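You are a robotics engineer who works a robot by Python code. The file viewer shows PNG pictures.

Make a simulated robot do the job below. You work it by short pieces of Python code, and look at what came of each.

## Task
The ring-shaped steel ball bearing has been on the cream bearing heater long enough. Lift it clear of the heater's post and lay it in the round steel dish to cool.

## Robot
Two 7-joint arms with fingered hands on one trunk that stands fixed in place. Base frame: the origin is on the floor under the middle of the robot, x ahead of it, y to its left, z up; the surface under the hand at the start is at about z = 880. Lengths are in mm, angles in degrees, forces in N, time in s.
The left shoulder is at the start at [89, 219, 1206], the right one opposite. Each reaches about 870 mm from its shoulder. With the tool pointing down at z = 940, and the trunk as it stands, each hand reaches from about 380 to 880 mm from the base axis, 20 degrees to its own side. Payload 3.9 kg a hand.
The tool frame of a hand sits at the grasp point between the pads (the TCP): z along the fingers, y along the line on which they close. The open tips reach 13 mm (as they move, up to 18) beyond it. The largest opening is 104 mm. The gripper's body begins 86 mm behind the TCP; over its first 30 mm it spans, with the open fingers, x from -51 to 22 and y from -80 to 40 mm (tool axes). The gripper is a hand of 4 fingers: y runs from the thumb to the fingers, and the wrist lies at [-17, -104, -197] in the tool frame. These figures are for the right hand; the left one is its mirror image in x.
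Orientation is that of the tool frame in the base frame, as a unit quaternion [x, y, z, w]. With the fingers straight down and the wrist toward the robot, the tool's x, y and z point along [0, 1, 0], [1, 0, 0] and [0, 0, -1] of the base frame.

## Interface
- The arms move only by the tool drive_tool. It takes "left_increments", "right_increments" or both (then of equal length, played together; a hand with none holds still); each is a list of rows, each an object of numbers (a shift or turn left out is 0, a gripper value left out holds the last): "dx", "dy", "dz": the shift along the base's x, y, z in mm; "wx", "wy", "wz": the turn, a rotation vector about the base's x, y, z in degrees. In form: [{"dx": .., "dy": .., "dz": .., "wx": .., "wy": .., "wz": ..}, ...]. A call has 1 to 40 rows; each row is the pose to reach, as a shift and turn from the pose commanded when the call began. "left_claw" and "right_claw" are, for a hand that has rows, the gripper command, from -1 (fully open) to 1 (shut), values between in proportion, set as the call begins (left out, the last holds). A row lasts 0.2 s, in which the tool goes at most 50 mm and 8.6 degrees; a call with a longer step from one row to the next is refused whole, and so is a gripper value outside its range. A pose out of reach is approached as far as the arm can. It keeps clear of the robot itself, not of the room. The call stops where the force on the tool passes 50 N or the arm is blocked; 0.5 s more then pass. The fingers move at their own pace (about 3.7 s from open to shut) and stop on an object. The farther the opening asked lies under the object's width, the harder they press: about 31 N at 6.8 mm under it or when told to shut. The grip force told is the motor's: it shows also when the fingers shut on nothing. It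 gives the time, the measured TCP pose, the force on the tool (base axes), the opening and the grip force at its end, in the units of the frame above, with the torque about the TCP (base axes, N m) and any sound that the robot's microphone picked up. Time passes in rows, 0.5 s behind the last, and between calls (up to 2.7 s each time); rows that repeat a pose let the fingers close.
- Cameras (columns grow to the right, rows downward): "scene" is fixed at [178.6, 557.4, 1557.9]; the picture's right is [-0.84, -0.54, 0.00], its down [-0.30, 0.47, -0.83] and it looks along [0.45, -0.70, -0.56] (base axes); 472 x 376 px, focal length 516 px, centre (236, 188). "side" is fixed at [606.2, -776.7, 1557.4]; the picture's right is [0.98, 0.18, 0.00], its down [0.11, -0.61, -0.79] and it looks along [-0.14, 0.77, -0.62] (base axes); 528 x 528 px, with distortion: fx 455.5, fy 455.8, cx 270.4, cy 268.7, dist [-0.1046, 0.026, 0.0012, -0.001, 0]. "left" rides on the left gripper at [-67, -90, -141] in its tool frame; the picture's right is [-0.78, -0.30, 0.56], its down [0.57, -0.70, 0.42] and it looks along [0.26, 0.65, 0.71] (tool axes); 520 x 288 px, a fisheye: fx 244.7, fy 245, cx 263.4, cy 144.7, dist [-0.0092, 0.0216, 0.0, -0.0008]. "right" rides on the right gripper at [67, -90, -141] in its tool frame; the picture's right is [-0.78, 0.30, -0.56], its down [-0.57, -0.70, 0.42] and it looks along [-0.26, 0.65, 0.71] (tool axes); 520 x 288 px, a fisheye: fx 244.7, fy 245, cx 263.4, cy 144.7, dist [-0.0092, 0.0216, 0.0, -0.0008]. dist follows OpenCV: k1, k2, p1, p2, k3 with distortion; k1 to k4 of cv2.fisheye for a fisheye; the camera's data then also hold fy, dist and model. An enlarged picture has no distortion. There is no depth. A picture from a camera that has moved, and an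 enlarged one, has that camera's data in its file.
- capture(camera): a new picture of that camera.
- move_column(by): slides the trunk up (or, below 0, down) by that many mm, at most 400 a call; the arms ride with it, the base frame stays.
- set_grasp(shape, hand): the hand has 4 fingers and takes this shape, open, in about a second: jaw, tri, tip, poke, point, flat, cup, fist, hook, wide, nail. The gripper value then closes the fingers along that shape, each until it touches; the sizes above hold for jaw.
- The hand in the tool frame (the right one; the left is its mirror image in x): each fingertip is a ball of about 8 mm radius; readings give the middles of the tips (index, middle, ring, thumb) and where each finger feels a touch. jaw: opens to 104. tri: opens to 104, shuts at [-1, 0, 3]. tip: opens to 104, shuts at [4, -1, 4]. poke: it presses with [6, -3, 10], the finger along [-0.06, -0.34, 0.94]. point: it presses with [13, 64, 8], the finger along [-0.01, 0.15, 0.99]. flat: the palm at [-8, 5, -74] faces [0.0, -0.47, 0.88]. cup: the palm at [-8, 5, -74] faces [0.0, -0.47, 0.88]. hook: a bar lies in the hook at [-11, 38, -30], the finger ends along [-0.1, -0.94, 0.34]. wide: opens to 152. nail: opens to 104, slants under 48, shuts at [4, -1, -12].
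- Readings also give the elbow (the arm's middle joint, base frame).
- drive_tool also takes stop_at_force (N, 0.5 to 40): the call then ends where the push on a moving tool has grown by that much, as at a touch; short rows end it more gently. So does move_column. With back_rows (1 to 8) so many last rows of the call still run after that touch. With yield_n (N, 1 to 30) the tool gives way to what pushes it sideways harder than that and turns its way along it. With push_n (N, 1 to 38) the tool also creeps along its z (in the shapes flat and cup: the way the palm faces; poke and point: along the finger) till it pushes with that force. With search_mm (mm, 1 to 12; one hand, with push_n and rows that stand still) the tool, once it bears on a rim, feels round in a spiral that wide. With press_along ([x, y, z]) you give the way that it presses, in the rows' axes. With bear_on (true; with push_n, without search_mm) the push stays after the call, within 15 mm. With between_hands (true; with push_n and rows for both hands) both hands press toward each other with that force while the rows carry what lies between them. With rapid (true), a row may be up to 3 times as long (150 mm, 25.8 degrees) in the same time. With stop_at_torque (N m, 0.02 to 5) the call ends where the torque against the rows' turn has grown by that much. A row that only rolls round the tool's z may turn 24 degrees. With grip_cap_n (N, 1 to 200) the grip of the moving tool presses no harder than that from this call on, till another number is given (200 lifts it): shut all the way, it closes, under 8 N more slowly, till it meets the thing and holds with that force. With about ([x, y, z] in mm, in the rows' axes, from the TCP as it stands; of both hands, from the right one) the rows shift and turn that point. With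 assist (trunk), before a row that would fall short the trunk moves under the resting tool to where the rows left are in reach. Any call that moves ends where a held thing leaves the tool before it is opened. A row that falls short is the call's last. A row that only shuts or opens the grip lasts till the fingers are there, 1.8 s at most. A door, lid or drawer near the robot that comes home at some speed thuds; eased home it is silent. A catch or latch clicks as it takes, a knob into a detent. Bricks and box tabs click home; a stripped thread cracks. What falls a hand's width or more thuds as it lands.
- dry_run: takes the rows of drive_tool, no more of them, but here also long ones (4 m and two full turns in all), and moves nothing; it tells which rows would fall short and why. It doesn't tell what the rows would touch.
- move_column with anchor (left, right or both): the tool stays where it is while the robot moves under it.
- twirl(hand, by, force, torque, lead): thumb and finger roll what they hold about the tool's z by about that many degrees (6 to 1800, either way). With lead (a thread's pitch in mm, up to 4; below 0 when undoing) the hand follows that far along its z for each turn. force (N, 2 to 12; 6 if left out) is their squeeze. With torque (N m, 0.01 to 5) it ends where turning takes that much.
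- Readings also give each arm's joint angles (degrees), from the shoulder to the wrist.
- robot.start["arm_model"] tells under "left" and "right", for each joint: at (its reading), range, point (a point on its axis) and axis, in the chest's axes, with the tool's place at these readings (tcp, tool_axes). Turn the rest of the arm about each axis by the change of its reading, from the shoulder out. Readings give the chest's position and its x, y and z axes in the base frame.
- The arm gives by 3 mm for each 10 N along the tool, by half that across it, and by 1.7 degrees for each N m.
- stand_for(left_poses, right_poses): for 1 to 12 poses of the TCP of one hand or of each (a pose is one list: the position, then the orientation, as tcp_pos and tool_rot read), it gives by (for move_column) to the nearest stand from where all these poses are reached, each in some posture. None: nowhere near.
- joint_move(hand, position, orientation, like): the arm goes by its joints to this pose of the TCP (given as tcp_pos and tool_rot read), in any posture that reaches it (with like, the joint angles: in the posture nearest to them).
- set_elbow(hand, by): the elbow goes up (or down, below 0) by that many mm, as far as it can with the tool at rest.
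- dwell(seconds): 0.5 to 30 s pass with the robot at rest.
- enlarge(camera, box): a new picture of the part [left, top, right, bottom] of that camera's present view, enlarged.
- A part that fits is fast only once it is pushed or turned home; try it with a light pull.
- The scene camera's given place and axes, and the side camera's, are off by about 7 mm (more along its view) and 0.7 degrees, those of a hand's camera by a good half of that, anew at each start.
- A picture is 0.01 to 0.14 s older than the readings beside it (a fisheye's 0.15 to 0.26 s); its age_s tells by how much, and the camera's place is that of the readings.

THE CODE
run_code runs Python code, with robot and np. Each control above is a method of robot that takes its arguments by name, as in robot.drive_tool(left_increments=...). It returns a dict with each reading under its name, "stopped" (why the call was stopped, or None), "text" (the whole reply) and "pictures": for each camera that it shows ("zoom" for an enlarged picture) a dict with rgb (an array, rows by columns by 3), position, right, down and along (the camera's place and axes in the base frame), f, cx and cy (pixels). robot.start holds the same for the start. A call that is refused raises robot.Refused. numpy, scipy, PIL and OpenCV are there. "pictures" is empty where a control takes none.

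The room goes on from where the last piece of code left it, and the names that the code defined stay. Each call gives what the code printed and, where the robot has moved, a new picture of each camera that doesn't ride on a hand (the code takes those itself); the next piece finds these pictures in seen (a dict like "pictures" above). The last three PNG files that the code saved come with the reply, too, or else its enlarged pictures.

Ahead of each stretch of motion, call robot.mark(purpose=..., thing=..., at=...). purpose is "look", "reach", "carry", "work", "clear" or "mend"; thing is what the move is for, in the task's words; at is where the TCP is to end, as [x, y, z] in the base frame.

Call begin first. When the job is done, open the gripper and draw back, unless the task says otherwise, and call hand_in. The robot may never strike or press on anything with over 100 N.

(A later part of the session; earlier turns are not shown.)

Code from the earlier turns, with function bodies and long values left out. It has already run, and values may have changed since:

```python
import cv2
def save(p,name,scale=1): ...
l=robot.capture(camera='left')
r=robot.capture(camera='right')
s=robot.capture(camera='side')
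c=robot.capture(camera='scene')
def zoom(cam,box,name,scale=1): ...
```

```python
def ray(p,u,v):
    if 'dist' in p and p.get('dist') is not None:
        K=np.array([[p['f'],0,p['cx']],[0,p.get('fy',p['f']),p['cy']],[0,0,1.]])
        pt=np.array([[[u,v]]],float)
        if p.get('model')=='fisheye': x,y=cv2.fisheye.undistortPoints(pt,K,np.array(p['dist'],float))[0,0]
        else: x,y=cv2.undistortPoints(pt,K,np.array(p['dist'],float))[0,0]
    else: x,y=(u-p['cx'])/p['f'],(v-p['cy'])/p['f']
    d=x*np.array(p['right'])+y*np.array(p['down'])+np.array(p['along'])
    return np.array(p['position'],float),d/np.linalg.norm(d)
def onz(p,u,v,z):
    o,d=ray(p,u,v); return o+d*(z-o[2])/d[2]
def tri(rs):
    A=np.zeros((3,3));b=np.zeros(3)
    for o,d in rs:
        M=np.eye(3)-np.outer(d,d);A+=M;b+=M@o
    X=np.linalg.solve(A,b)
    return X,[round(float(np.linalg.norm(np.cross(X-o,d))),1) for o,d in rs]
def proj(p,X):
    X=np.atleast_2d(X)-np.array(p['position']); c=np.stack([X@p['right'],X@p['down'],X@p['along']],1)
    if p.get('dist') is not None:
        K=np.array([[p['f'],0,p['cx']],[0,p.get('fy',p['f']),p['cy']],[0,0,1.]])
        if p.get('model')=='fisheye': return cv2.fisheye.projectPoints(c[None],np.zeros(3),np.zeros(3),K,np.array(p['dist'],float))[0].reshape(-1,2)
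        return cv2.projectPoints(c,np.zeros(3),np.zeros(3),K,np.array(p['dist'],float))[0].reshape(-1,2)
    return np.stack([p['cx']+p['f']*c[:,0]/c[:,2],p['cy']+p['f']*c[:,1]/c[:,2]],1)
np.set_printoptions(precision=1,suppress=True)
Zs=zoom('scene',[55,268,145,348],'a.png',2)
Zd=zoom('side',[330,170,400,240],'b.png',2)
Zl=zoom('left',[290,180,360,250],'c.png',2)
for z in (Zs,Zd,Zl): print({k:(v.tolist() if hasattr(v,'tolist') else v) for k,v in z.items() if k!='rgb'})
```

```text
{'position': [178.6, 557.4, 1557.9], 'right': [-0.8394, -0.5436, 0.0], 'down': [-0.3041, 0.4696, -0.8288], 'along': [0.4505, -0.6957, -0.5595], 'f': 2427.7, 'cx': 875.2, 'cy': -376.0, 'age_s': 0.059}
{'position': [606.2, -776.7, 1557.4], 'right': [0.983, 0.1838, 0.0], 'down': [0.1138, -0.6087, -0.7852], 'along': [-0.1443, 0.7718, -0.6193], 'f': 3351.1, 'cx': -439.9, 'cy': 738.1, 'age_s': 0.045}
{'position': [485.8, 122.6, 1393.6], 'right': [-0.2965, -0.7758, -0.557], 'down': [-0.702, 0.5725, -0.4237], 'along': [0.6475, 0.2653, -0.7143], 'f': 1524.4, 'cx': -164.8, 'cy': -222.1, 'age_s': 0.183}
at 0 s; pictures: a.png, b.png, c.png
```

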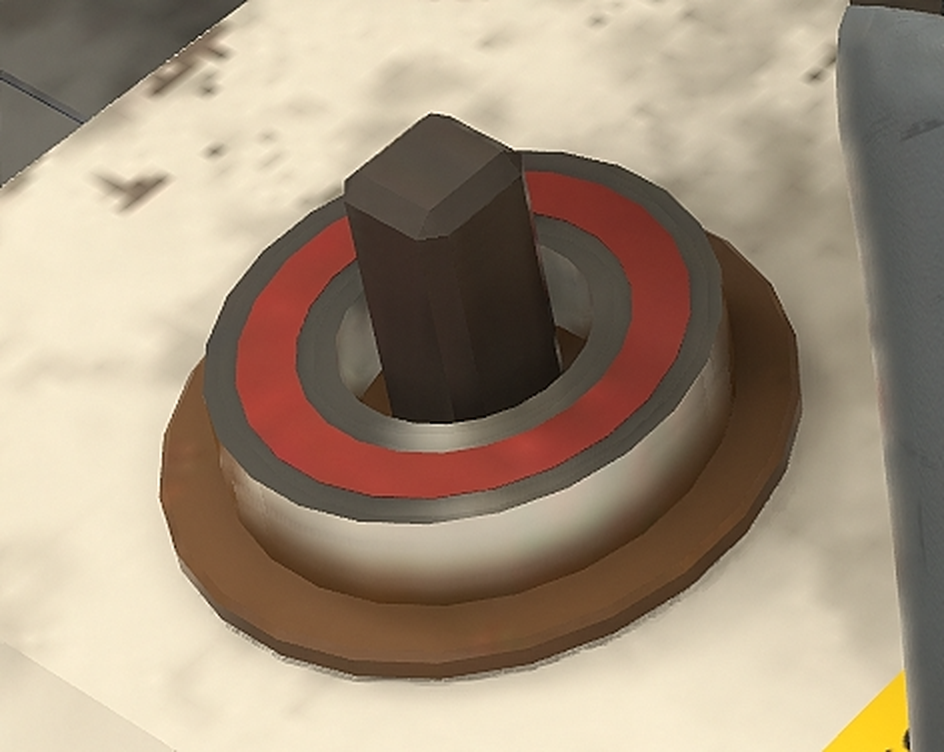

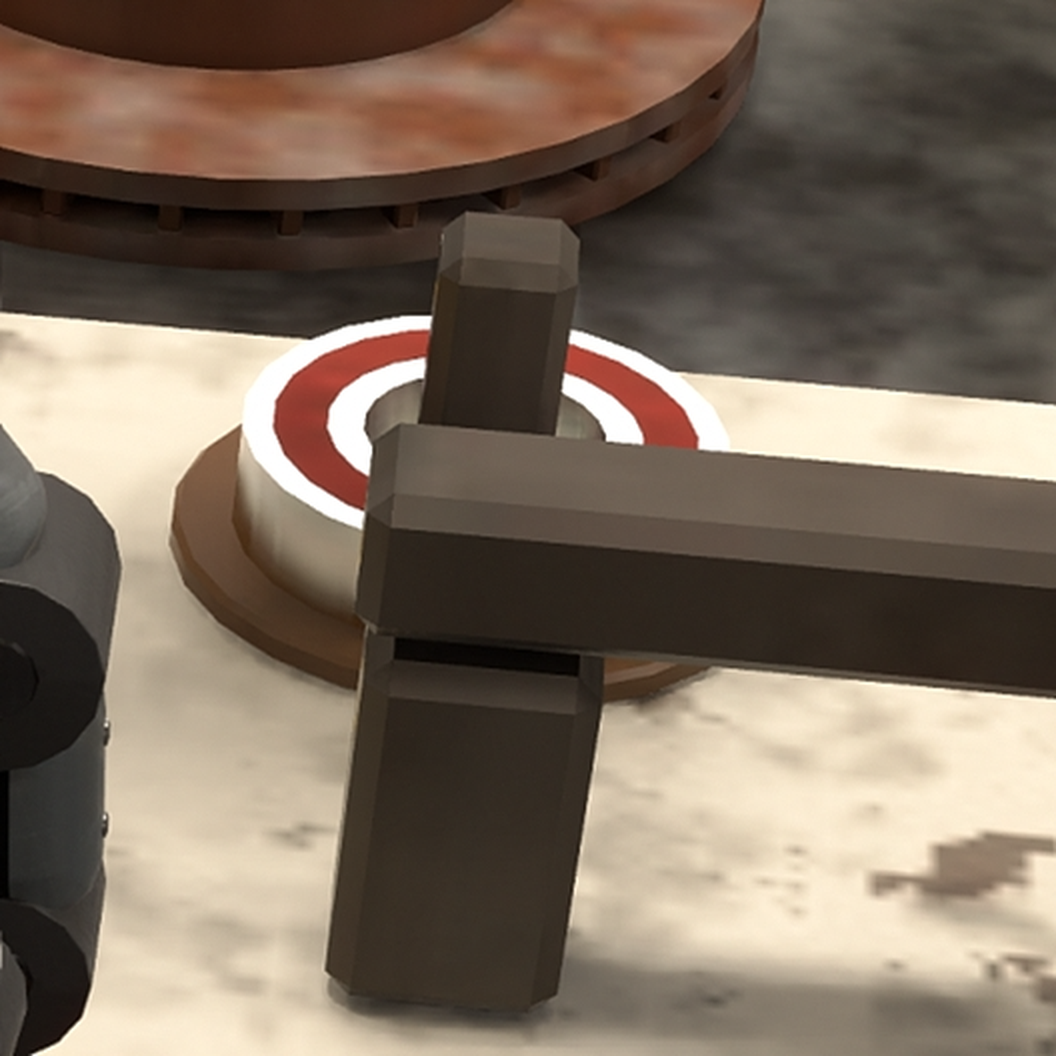

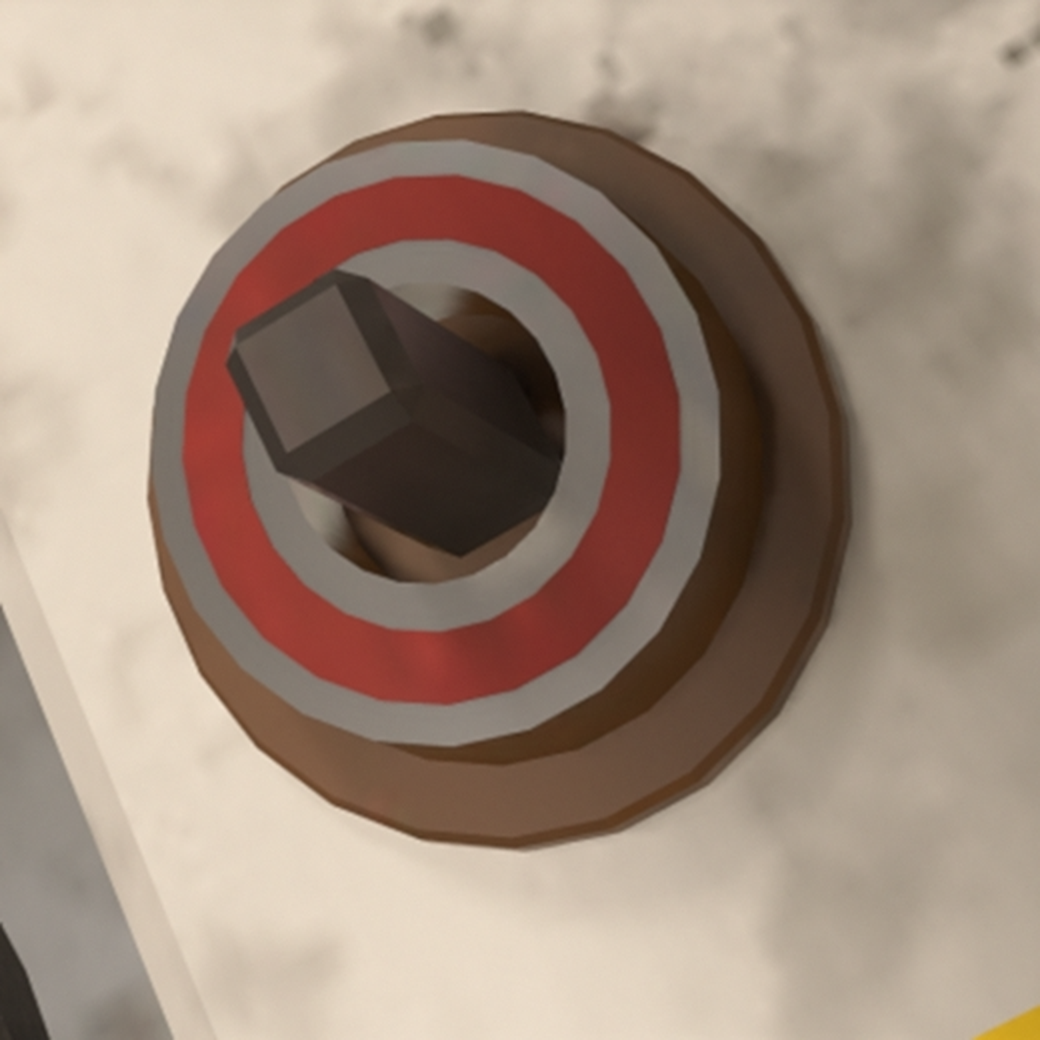

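```python
print('post top',tri([ray(Zs,432/2,161/2),ray(Zd,512/2,238/2),ray(Zl,313/2,368/2)]))
print('bearing top',tri([ray(Zs,463/2,334/2),ray(Zd,486/2,432/2),ray(Zl,425/2,432/2)]))
Zh=robot.enlarge(camera='left',box=[290,170,460,288])['pictures']['zoom']
S=s['pictures']['side'];C=c['pictures']['scene'];R0=r['pictures']['right'];L0=l['pictures']['left']
print('green',tri([ray(Zh,580/2,630/2),ray(S,591/2,466/2)]))
print('red',tri([ray(Zh,737/2,563/2),ray(S,585/2,491/2),ray(C,476/2,637/2)]))
for z in (940,950,960): print(z,'dial',onz(Zh,235/2,735/2,z),onz(Zh,440/2,650/2,z),'corners',onz(Zh,148/2,733/2,z),onz(Zh,815/2,428/2,z))
print('dish rim centre',tri([ray(S,666/2,817/2),ray(C,576/2,358/2),ray(R0,398/2,403/2)]))
print('dial in scene',proj(C,[[470,150,920]]))
zd=zoom('left',[340,255,400,288],'a.png',2)
```

```text
post top (array([ 639.8,  220.9, 1037.2]), [6.9, 10.7, 4.0])
bearing top (array([ 639.9,  221.5, 1001. ]), [6.9, 11.1, 4.5])
green (array([491.8, 140.3, 940.5]), [5.0, 5.0])
red (array([487.9,  87.3, 935.6]), [2.5, 10.0, 8.6])
940 dial [498.2 271.3 940. ] [497.  185.1 940. ] corners [510.  305.4 940. ] [511.1  38.4 940. ]
950 dial [497.9 268.1 950. ] [496.7 183.7 950. ] corners [509.4 301.4 950. ] [510.6  40.2 950. ]
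960 dial [497.7 264.8 960. ] [496.5 182.3 960. ] corners [508.9 297.3 960. ] [510.   42.1 960. ]
dish rim centre (array([ 620.1, -330.7,  920.2]), [7.1, 6.5, 0.7])
dial in scene [[220.5 354.5]]
at 0 s; pictures: a.png
```

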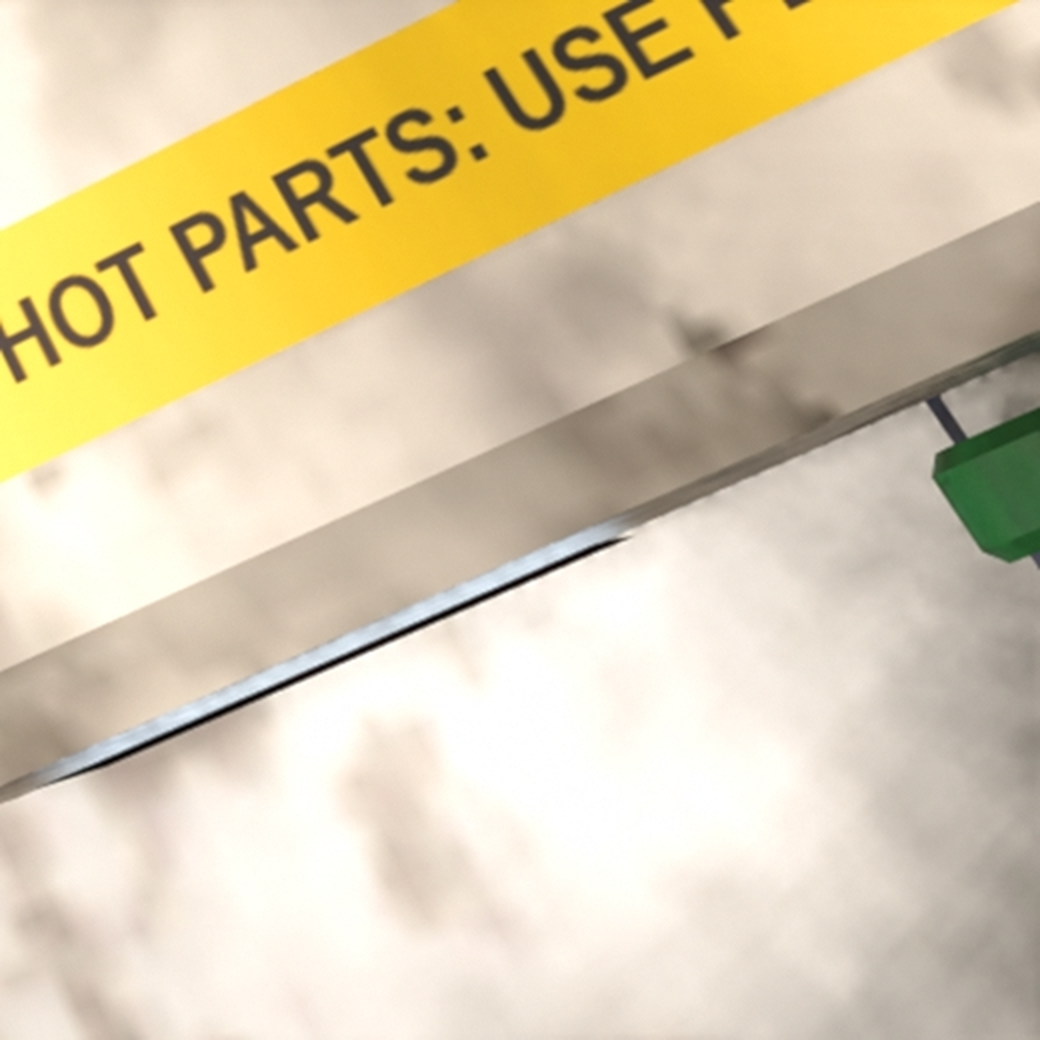

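```python
from scipy.spatial.transform import Rotation as Rot
Q0=Rot.from_quat([2**-.5,2**-.5,0,0])
def q(yaw): return (Rot.from_euler('z',yaw,degrees=True)*Q0).as_quat().tolist()
for yaw in (-30,-45,-60):
    print('L',yaw,robot.stand_for(left_poses=[[640,221,990]+q(0),[620,-331,900]+q(yaw)])['text'])
for yaw in (0,20,40):
    print('R',yaw,robot.stand_for(right_poses=[[640,221,990]+q(yaw),[640,221,1090]+q(yaw),[620,-331,900]+q(0)])['text'])
print(robot.dry_run(left_increments=[dict(dx=-145*t,dy=250*t,dz=-70*t) for t in np.linspace(.1,1,10)])['text'])
```

```text
L -30 by: None
L -45 by: None
L -60 by: None
R 0 by: None
R 20 by: None
R 40 by: None
every row is in reach
left fingertips at the last pose, as now bent (base frame): [[489.0, 429.0, 1181.0], [490.0, 452.0, 1180.0], [490.0, 476.0, 1184.0], [370.0, 441.0, 1183.0]]
at 0 s; pictures: scene, side
```

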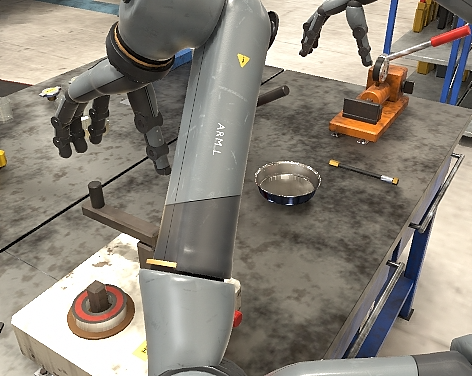

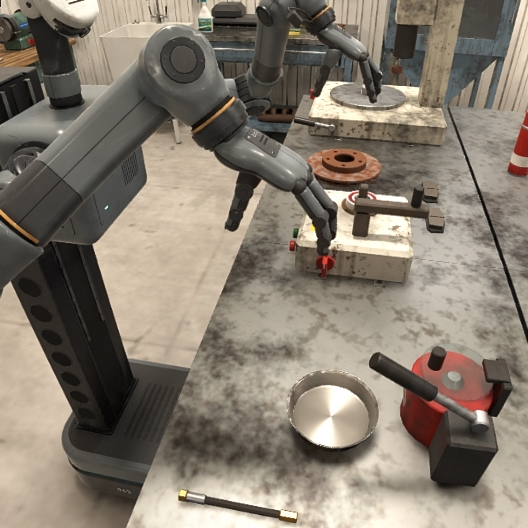

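```python
for yaw in (0,20,40,60,80):
    print('R brg',yaw,robot.stand_for(right_poses=[[640,221,990]+q(yaw)])['text'], '| R dish',robot.stand_for(right_poses=[[620,-331,900]+q(yaw)])['text'],
     '| L brg',robot.stand_for(left_poses=[[640,221,990]+q(-yaw)])['text'],'| L dish',robot.stand_for(left_poses=[[620,-331,900]+q(-yaw)])['text'])
print(robot.start['arm_model'])
```

```text
R brg 0 by: None | R dish by: 0.0 | L brg by: 0.0 | L dish by: None
R brg 20 by: 0.0 | R dish by: 0.0 | L brg by: 0.0 | L dish by: None
R brg 40 by: 0.0 | R dish by: 0.0 | L brg by: 0.0 | L dish by: None
R brg 60 by: None | R dish by: -100.0 | L brg by: 0.0 | L dish by: None
R brg 80 by: None | R dish by: -100.0 | L brg by: 0.0 | L dish by: None
{'left': {'at': [66.56, 49.67, -17.99, 110.11, 58.14, -115.17, 47.58], 'range': [[-66.0, 170.0], [-23.0, 147.0], [-147.0, 147.0], [2.0, 144.0], [-164.0, 164.0], [-115.0, 115.0], [-172.0, 172.0]], 'point': [[69.8, 153.6, 0.1], [88.6, 219.5, 11.9], [155.8, 272.6, -2.1], [328.2, 382.0, -14.2], [380.6, 321.2, 65.5], [470.7, 208.0, 256.7], [503.8, 207.9, 212.8]], 'axis': [[0.0001, -0.9554, -0.2955], [0.3976, -0.2711, 0.8766], [-0.774, -0.6122, 0.1618], [0.3459, -0.6228, -0.7018], [-0.2319, 0.668, -0.7071], [-0.5896, -0.6747, -0.444], [-0.6016, 0.0001, 0.7988]], 'slides': [False, False, False, False, False, False, False], 'tcp': [575.1, 191.1, 60.1], 'tool_axes': [[-0.0002, 1.0, -0.0002], [1.0, 0.0002, -0.0003], [-0.0003, -0.0002, -1.0]]}, 'right': {'at': [46.78, 87.07, -8.01, 120.26, 84.78, -93.4, 43.55], 'range': [[-66.0, 170.0], [-23.0, 147.0], [-147.0, 147.0], [2.0, 144.0], [-164.0, 164.0], [-115.0, 115.0], [-172.0, 172.0]], 'point': [[69.8, -153.5, 0.1], [84.7, -221.1, 6.3], [106.5, -304.9, 10.8], [180.3, -493.7, 39.0], [257.4, -440.0, 101.9], [416.9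, -325.2, 239.3], [450.0, -325.2, 195.4]], 'axis': [[-0.0001, -0.9553, 0.2956], [-0.6847, -0.2154, -0.6962], [0.2506, -0.9667, 0.0525], [-0.5822, -0.1072, 0.8059], [0.5418, 0.688, 0.4829], [0.5507, -0.7246, 0.4144], [0.6017, 0.0005, -0.7987]], 'slides': [False, False, False, False, False, False, False], 'tcp': [521.3, -308.3, 42.8], 'tool_axes': [[-0.0006, 1.0, 0.0002], [1.0, 0.0006, -0.0001], [-0.0001, 0.0002, -1.0]]}}
at 0 s; pictures: scene, side
```

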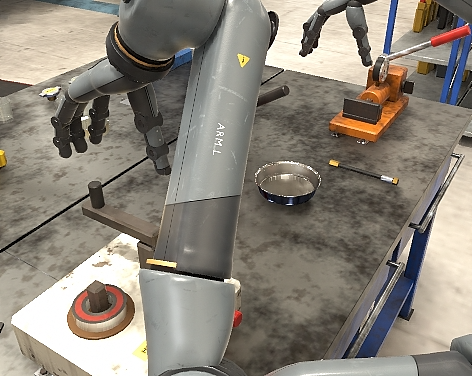

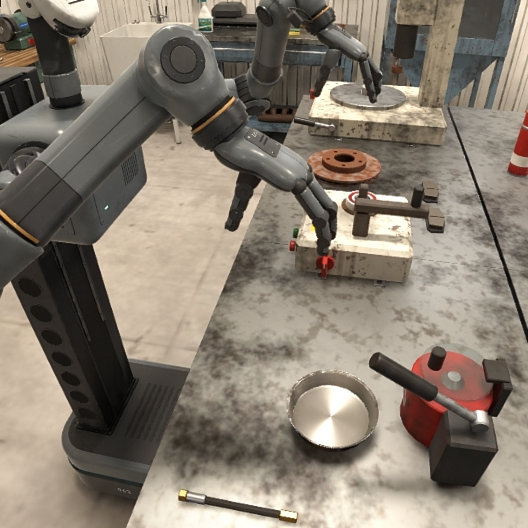

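```python
def ease(n): 
    t=np.arange(1,n+1)/n; return (1-np.cos(np.pi*t))/2
rows=[dict(dx=-135*t,dy=230*t,dz=-105*t) for t in ease(11)]
d=robot.dry_run(left_increments=rows); print(d['text'])
if 'every row is in reach' in d['text']:
    robot.mark(purpose='look',thing="the bearing heater's display",at=[440,421,1149])
    m=robot.drive_tool(left_increments=rows); print(m['text'])
    L1=robot.capture(camera='left')['pictures']['left']; save(L1,'a.png',2)
    u,v=proj(L1,[497,190,930])[0]; print(u,v)
    z=zoom('left',[int(u-60),int(v-60),int(min(u+60,520)),int(v+60)],'b.png',2)
```

```text
every row is in reach
left fingertips at the last pose, as now bent (base frame): [[499.0, 409.0, 1146.0], [500.0, 432.0, 1145.0], [500.0, 456.0, 1149.0], [380.0, 421.0, 1148.0]]
time: 2.6
left_tcp_pos: [440.5, 421.1, 1148.1]
left_tool_rot: [0.708, 0.706, -0.002, 0.001]
left_ft_force: [0.1, 0.0, 0.5]
left_torque: [0.0, -0.02, 0.02]
left_opening: 103.7
left_grip_force: 0.1
left_shape: jaw
left_fingertips: [[-11.7, 59.1, 3.0], [11.0, 60.2, 4.4], [35.0, 59.6, -0.2], [-0.4, -60.4, 1.4]]
left_joint angles: [-0.3, 66.8, 37.7, 130.2, 74.7, -100.1, 24.5]
left_elbow: [91.9, 497.0, 1095.4]
right_tcp_pos: [521.8, -307.6, 1235.6]
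right_tool_rot: [0.708, 0.707, 0.001, 0.0]
right_ft_force: [0.3, -1.0, -0.3]
right_torque: [-0.02, 0.02, -0.01]
right_opening: 103.8
right_grip_force: 0.0
right_shape: jaw
right_fingertips: [[12.2, 59.4, 2.9], [-10.9, 59.9, 3.9], [-35.4, 58.1, 0.5], [-0.5, -60.1, 0.7]]
right_joint angles: [46.9, 87.0, -8.0, 120.2, 84.8, -93.5, 43.5]
right_elbow: [180.9, -495.2, 1228.4]
left joints allow a turn about the tool's z of: [110.0, -80.0]
trunk travel left (down, up): [-647.0, 293.0]
chest position: [-1.0, 0.2, 1193.0]
chest axes: [[1.0, 0.0001, -0.0001], [-0.0001, 1.0, -0.0001], [0.0001, 0.0001, 1.0]]
444.77402078045765 115.52523449371259
at 3 s; pictures: scene, side, a.png, b.png
```

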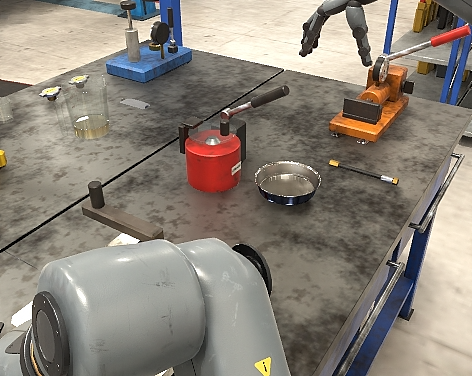

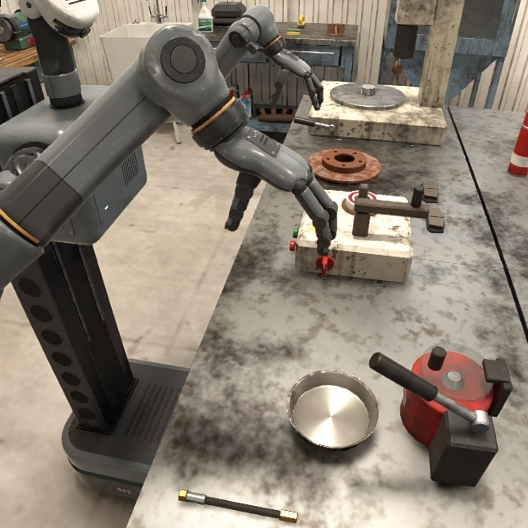

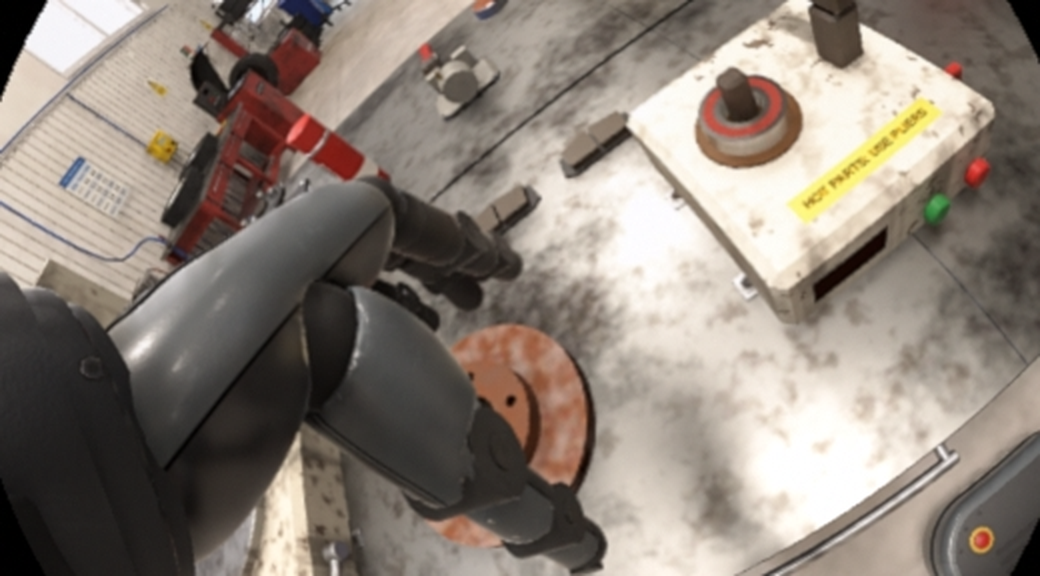

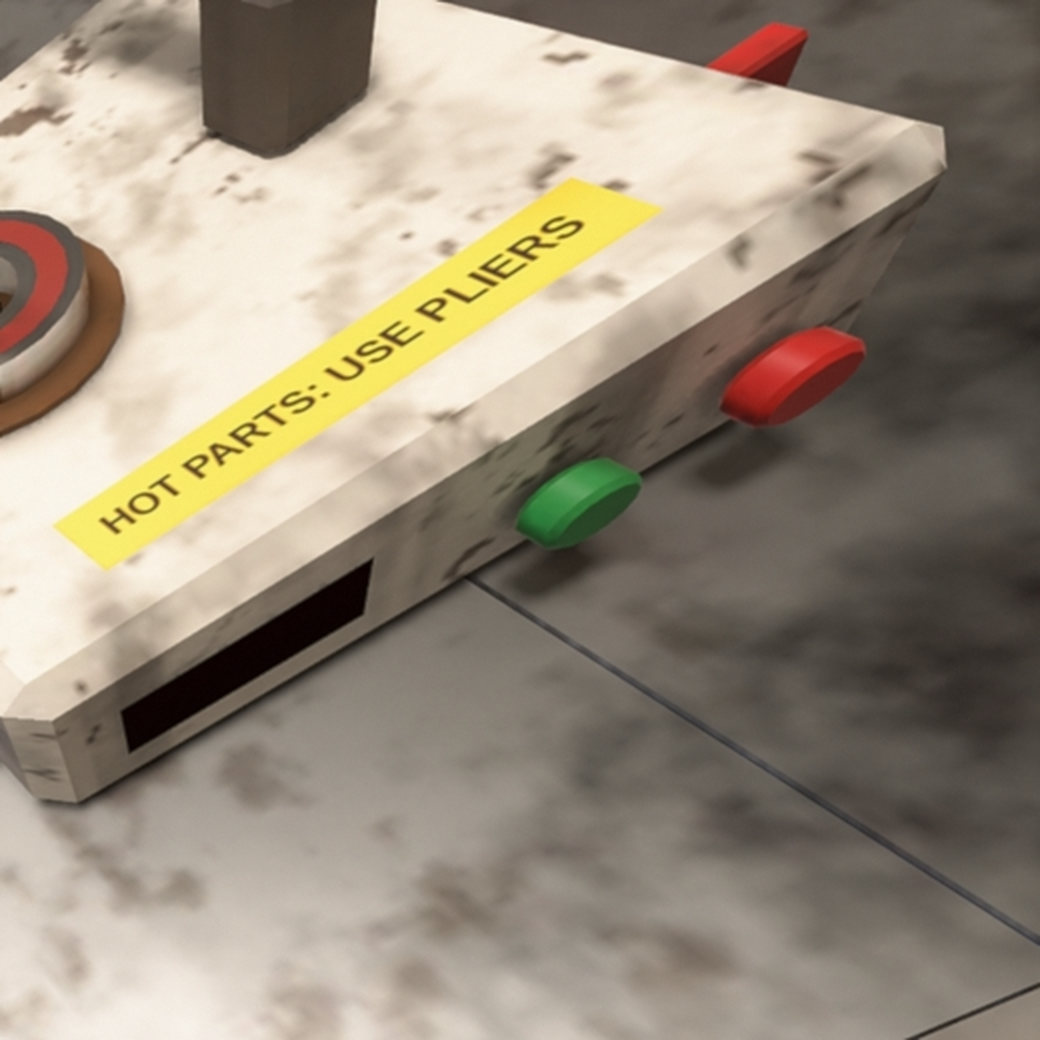

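```python
za=zoom('scene',[40,10,290,210],'a.png',2)
zb=zoom('left',[100,20,280,140],'b.png',2)
zc=zoom('left',[360,150,520,288],'c.png',2)
```

```text
at 3 s; pictures: a.png, b.png, c.png
```

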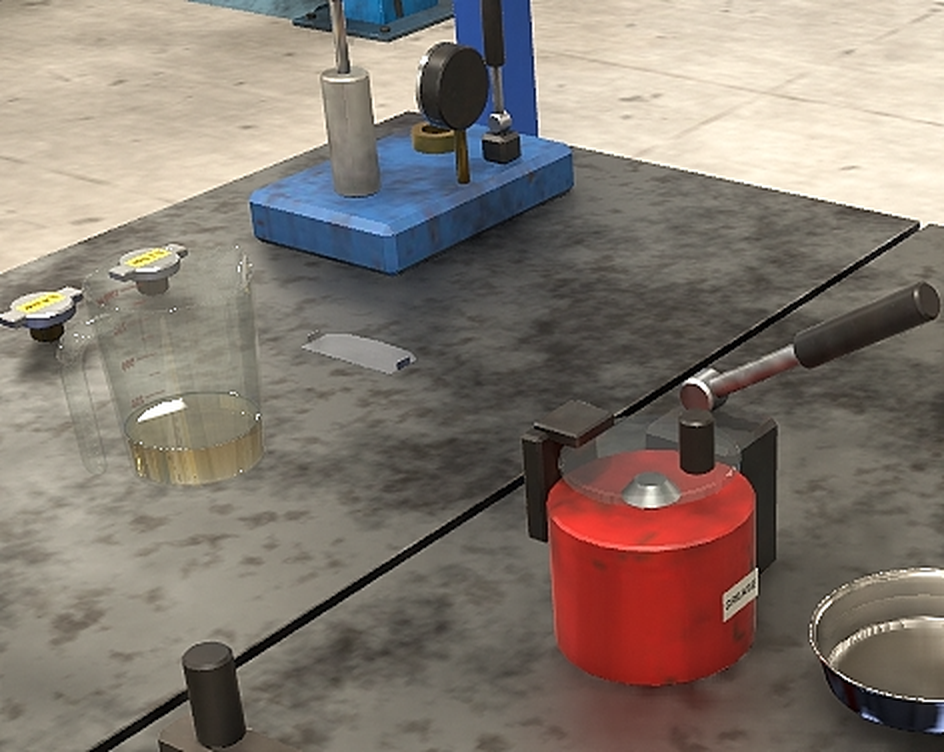

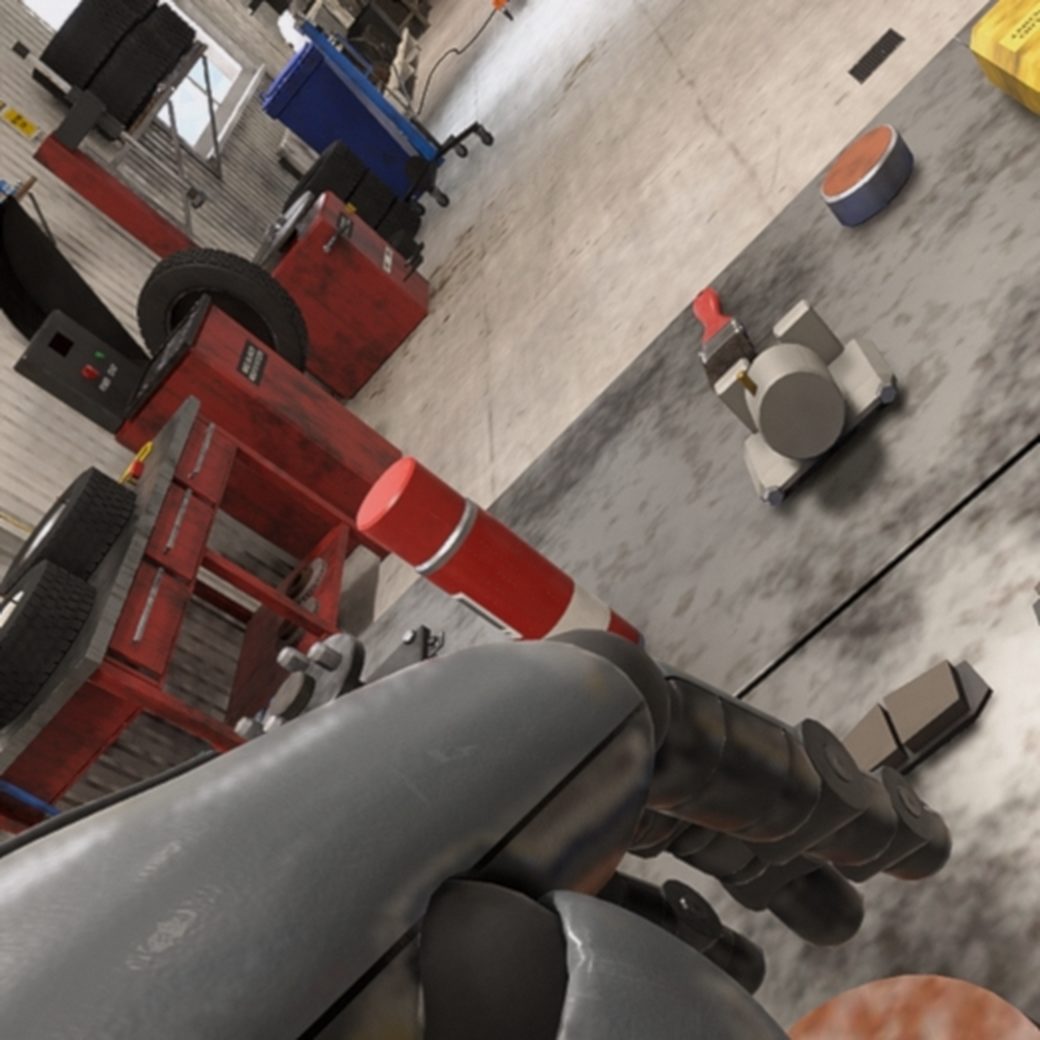

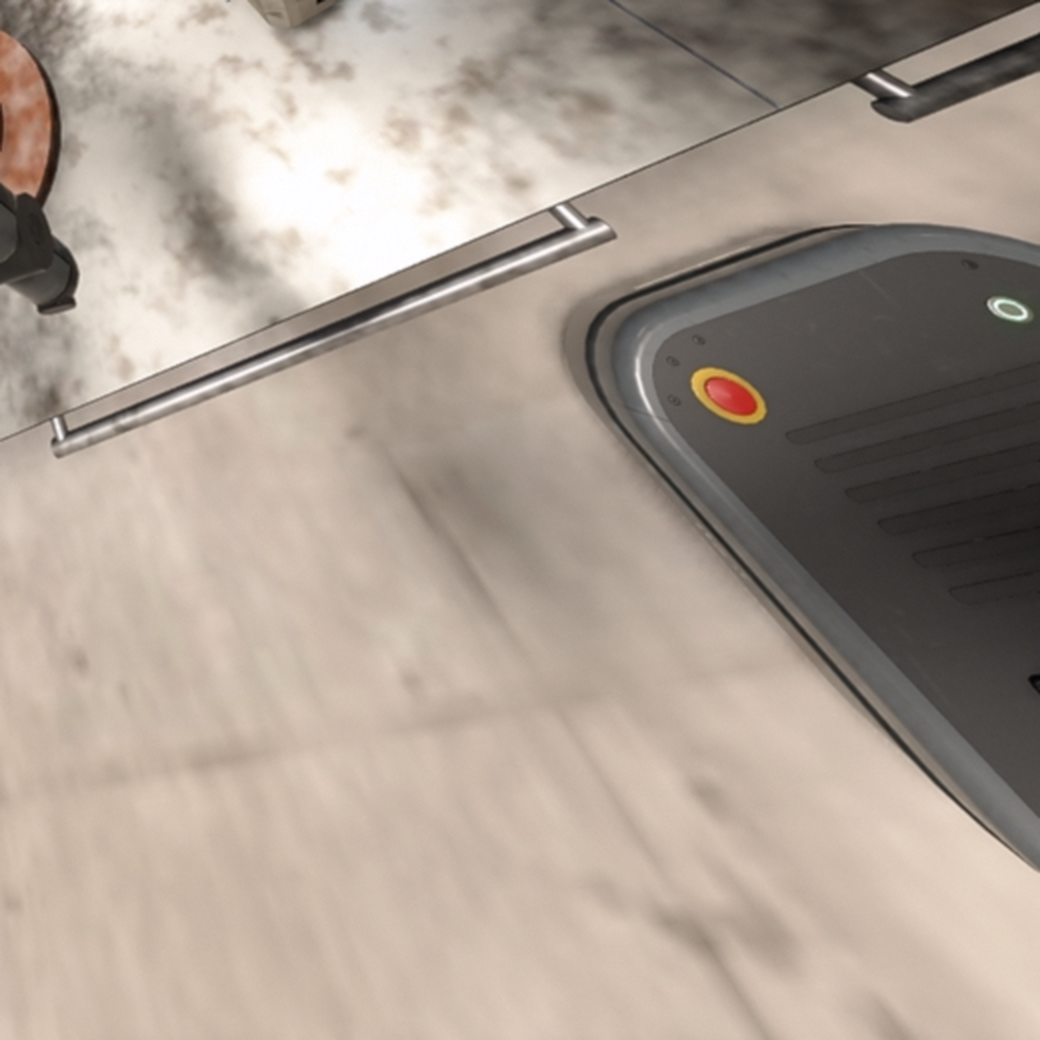

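```python
za=zoom('side',[285,220,365,300],'a.png',2)
zb=zoom('left',[398,105,452,159],'b.png',2)
zc=zoom('scene',[100,75,175,135],'c.png',2)
```

```text
at 3 s; pictures: a.png, b.png, c.png
```

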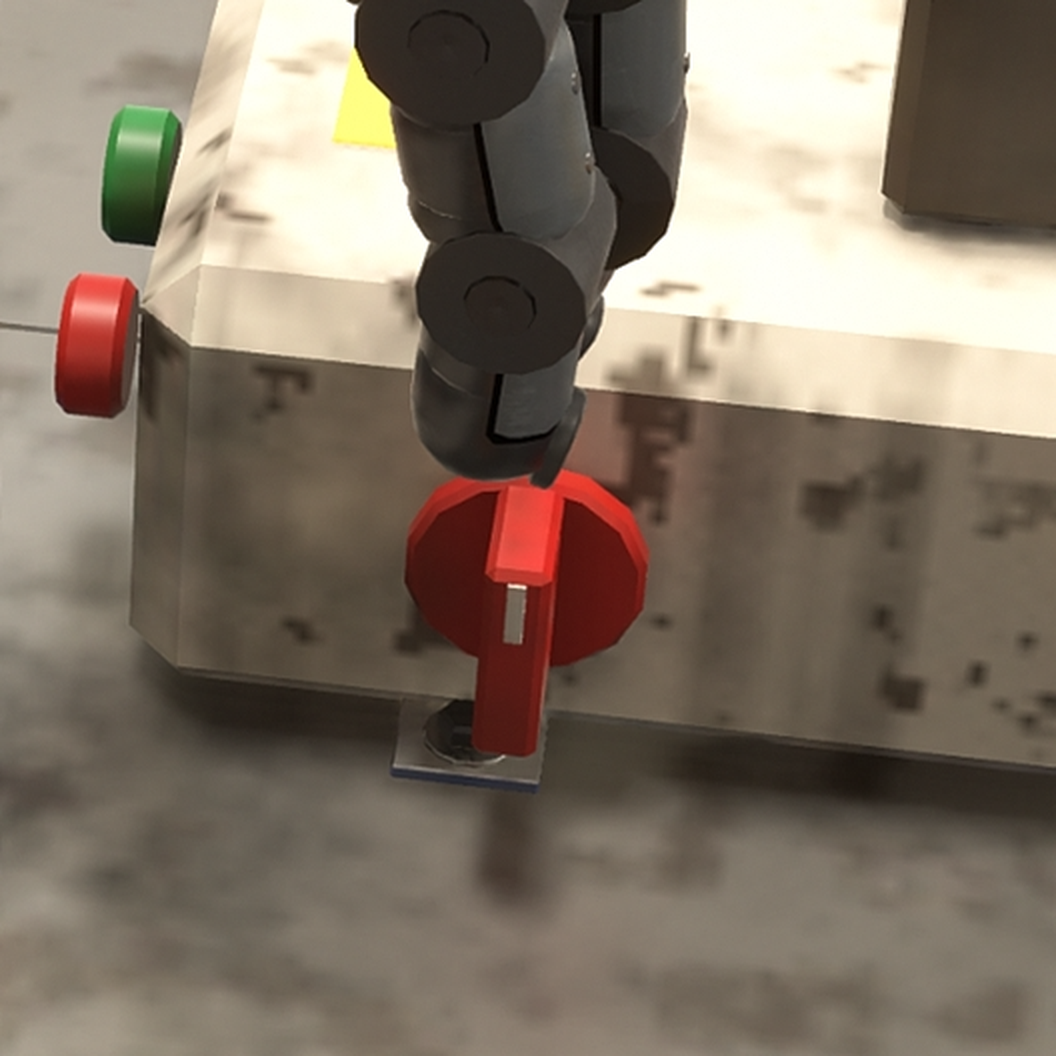

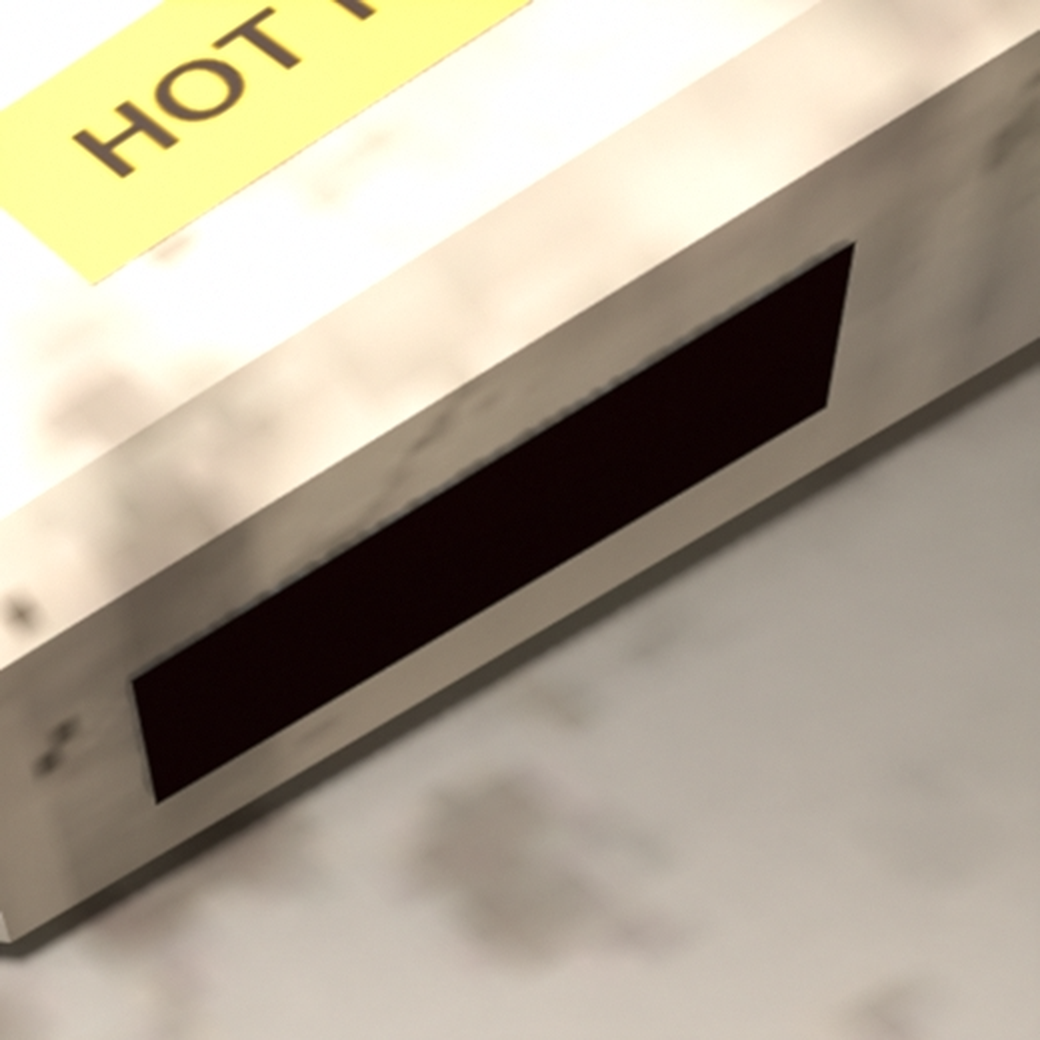

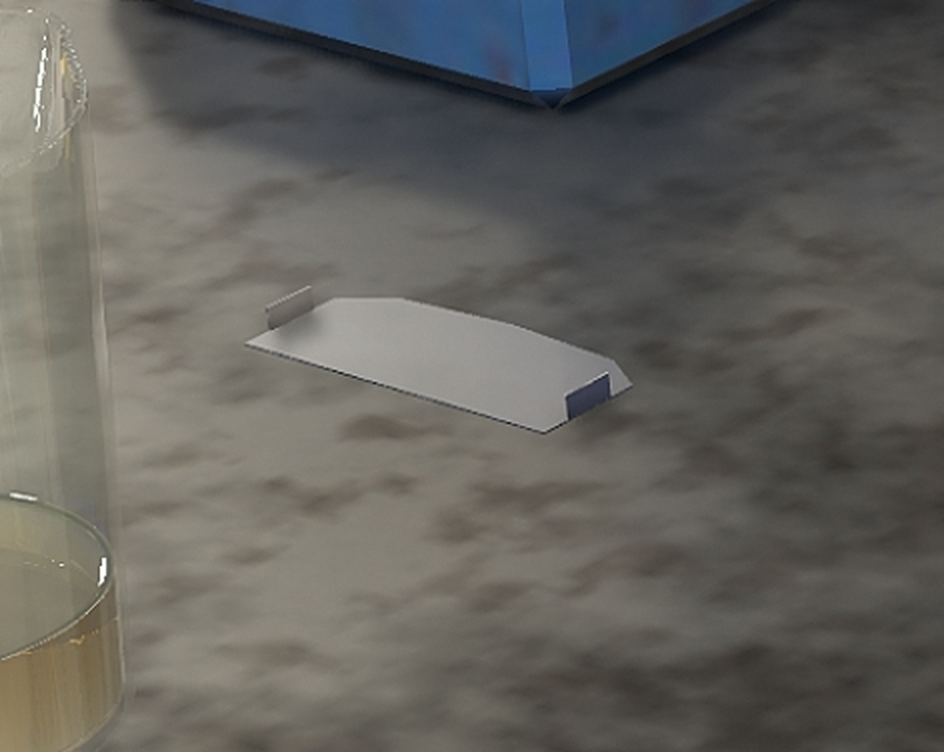

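```python
import time
# ring about 78 x 38 x 20 mm, ~72 % steel, still air; underside not counted
D,dd,H=.078,.038,.020
mass=7850*.72*np.pi/4*(D*D-dd*dd)*H; A=np.pi/4*(D*D-dd*dd)+np.pi*(D+dd)*H
tau=mass*460/(13*A); print('mass',round(mass,2),'tau min',round(tau/60,1))
for T0 in (110,150): print(T0,[(mn,round(20+(T0-20)*np.exp(-mn*60/tau))) for mn in (10,20,30,40)])
t0=time.time(); w=robot.dwell(seconds=30); print('wall',time.time()-t0); print(w['text'])
```

```text
mass 0.41 tau min 22.2
110 [(10, 77), (20, 57), (30, 43), (40, 35)]
150 [(10, 103), (20, 73), (30, 54), (40, 41)]
wall 22.130884885787964
time: 32.6
left_tcp_pos: [440.7, 420.7, 1148.0]
left_tool_rot: [0.708, 0.706, -0.001, 0.0]
left_ft_force: [0.5, 0.3, -0.3]
left_mean force: [-0.01, -0.05, -0.03]
left_torque: [0.0, 0.02, -0.01]
left_opening: 103.7
left_grip_force: 0.1
left_shape: jaw
left_fingertips: [[-11.7, 59.1, 3.0], [11.0, 60.2, 4.4], [35.0, 59.6, -0.2], [-0.4, -60.4, 1.4]]
left_joint angles: [-0.2, 66.8, 37.6, 130.2, 74.7, -100.2, 24.6]
left_elbow: [93.1, 497.3, 1098.7]
right_tcp_pos: [521.8, -307.7, 1235.6]
right_tool_rot: [0.708, 0.707, 0.001, 0.0]
right_ft_force: [-0.2, 0.2, 1.2]
right_mean force: [0.03, 0.01, 0.04]
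right_torque: [0.0, -0.01, 0.02]
right_opening: 103.8
right_grip_force: 0.1
right_shape: jaw
right_fingertips: [[12.2, 59.4, 2.9], [-10.9, 59.9, 3.9], [-35.4, 58.1, 0.5], [-0.5, -60.1, 0.7]]
right_joint angles: [46.9, 87.0, -8.1, 120.2, 84.7, -93.5, 43.5]
right_elbow: [180.9, -495.2, 1228.4]
trunk travel left (down, up): [-647.0, 293.0]
chest position: [-1.0, 0.1, 1193.0]
chest axes: [[1.0, 0.0, -0.0001], [0.0, 1.0, 0.0], [0.0001, 0.0, 1.0]]
at 33 s; pictures: scene, side
```

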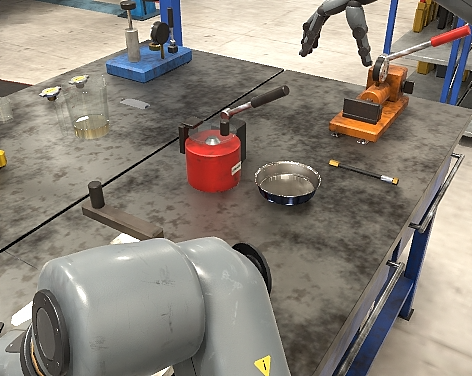

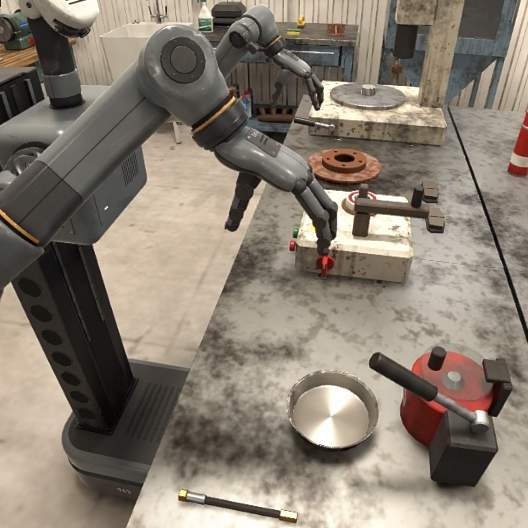

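```python
def wait(n):
    for i in range(n):
        w=robot.dwell(seconds=30)
        if w['stopped'] or 'sound' in w['text']: print(w['text']); break
    print(w['time'],w['stopped'],[k for k in w if k not in robot.start])
wait(8)
```

```text
272.6 None ['left_mean force', 'right_mean force']
at 273 s; pictures: scene, side
```

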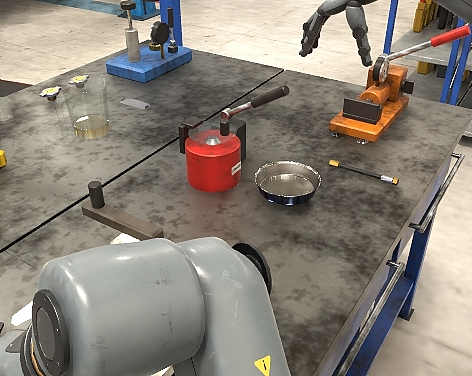

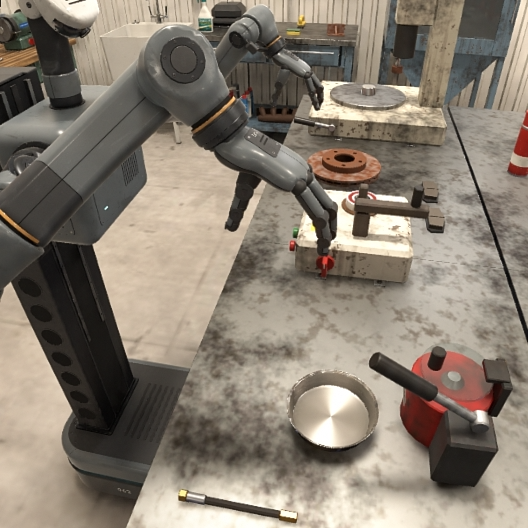

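```python
wait(10)
```

```text
572.6 None ['left_mean force', 'right_mean force']
at 573 s; pictures: scene, side
```

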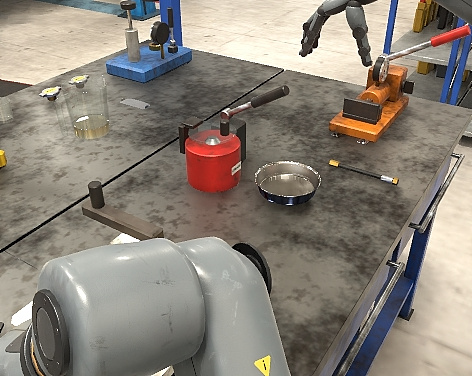

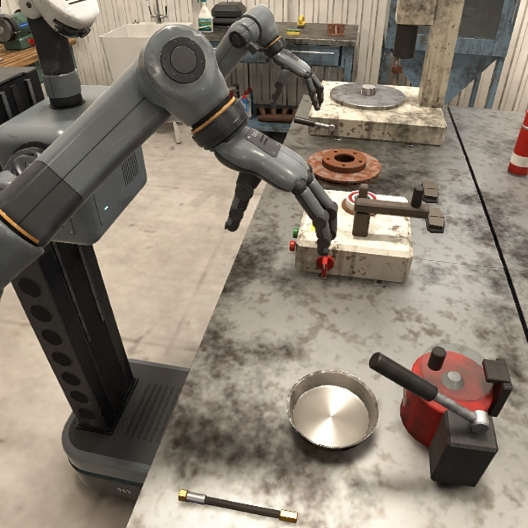

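```python
wait(10)
```

```text
872.6 None ['left_mean force', 'right_mean force']
at 873 s; pictures: scene, side
```

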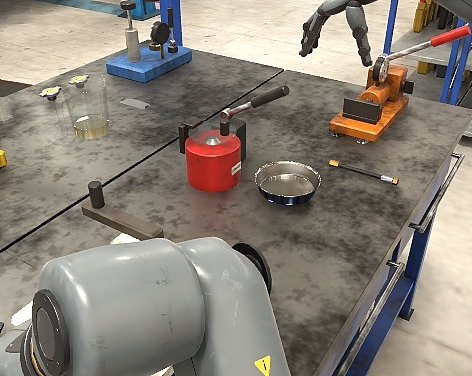

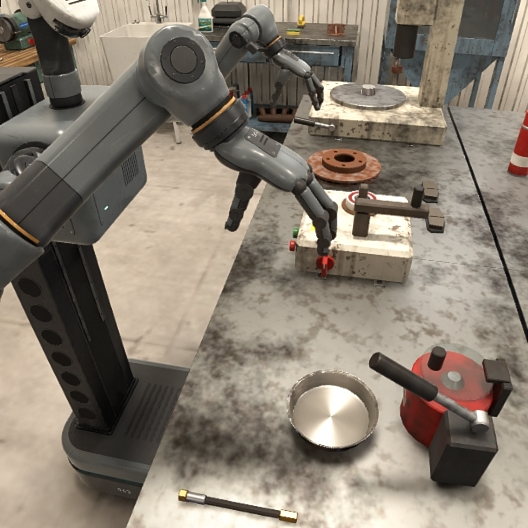

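```python
wait(10)
```

```text
1172.6 None ['left_mean force', 'right_mean force']
at 1173 s; pictures: scene, side
```

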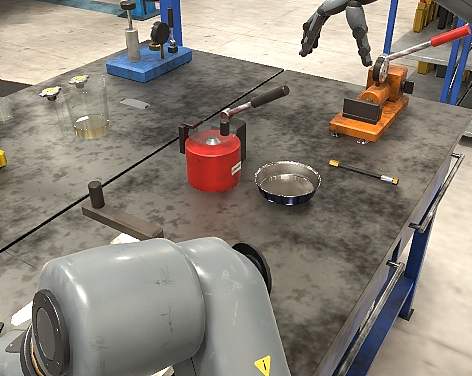

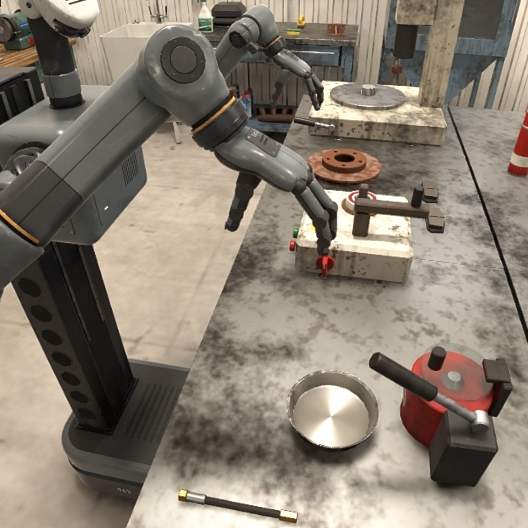

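```python
wait(10)
```

```text
1472.6 None ['left_mean force', 'right_mean force']
at 1473 s; pictures: scene, side
```

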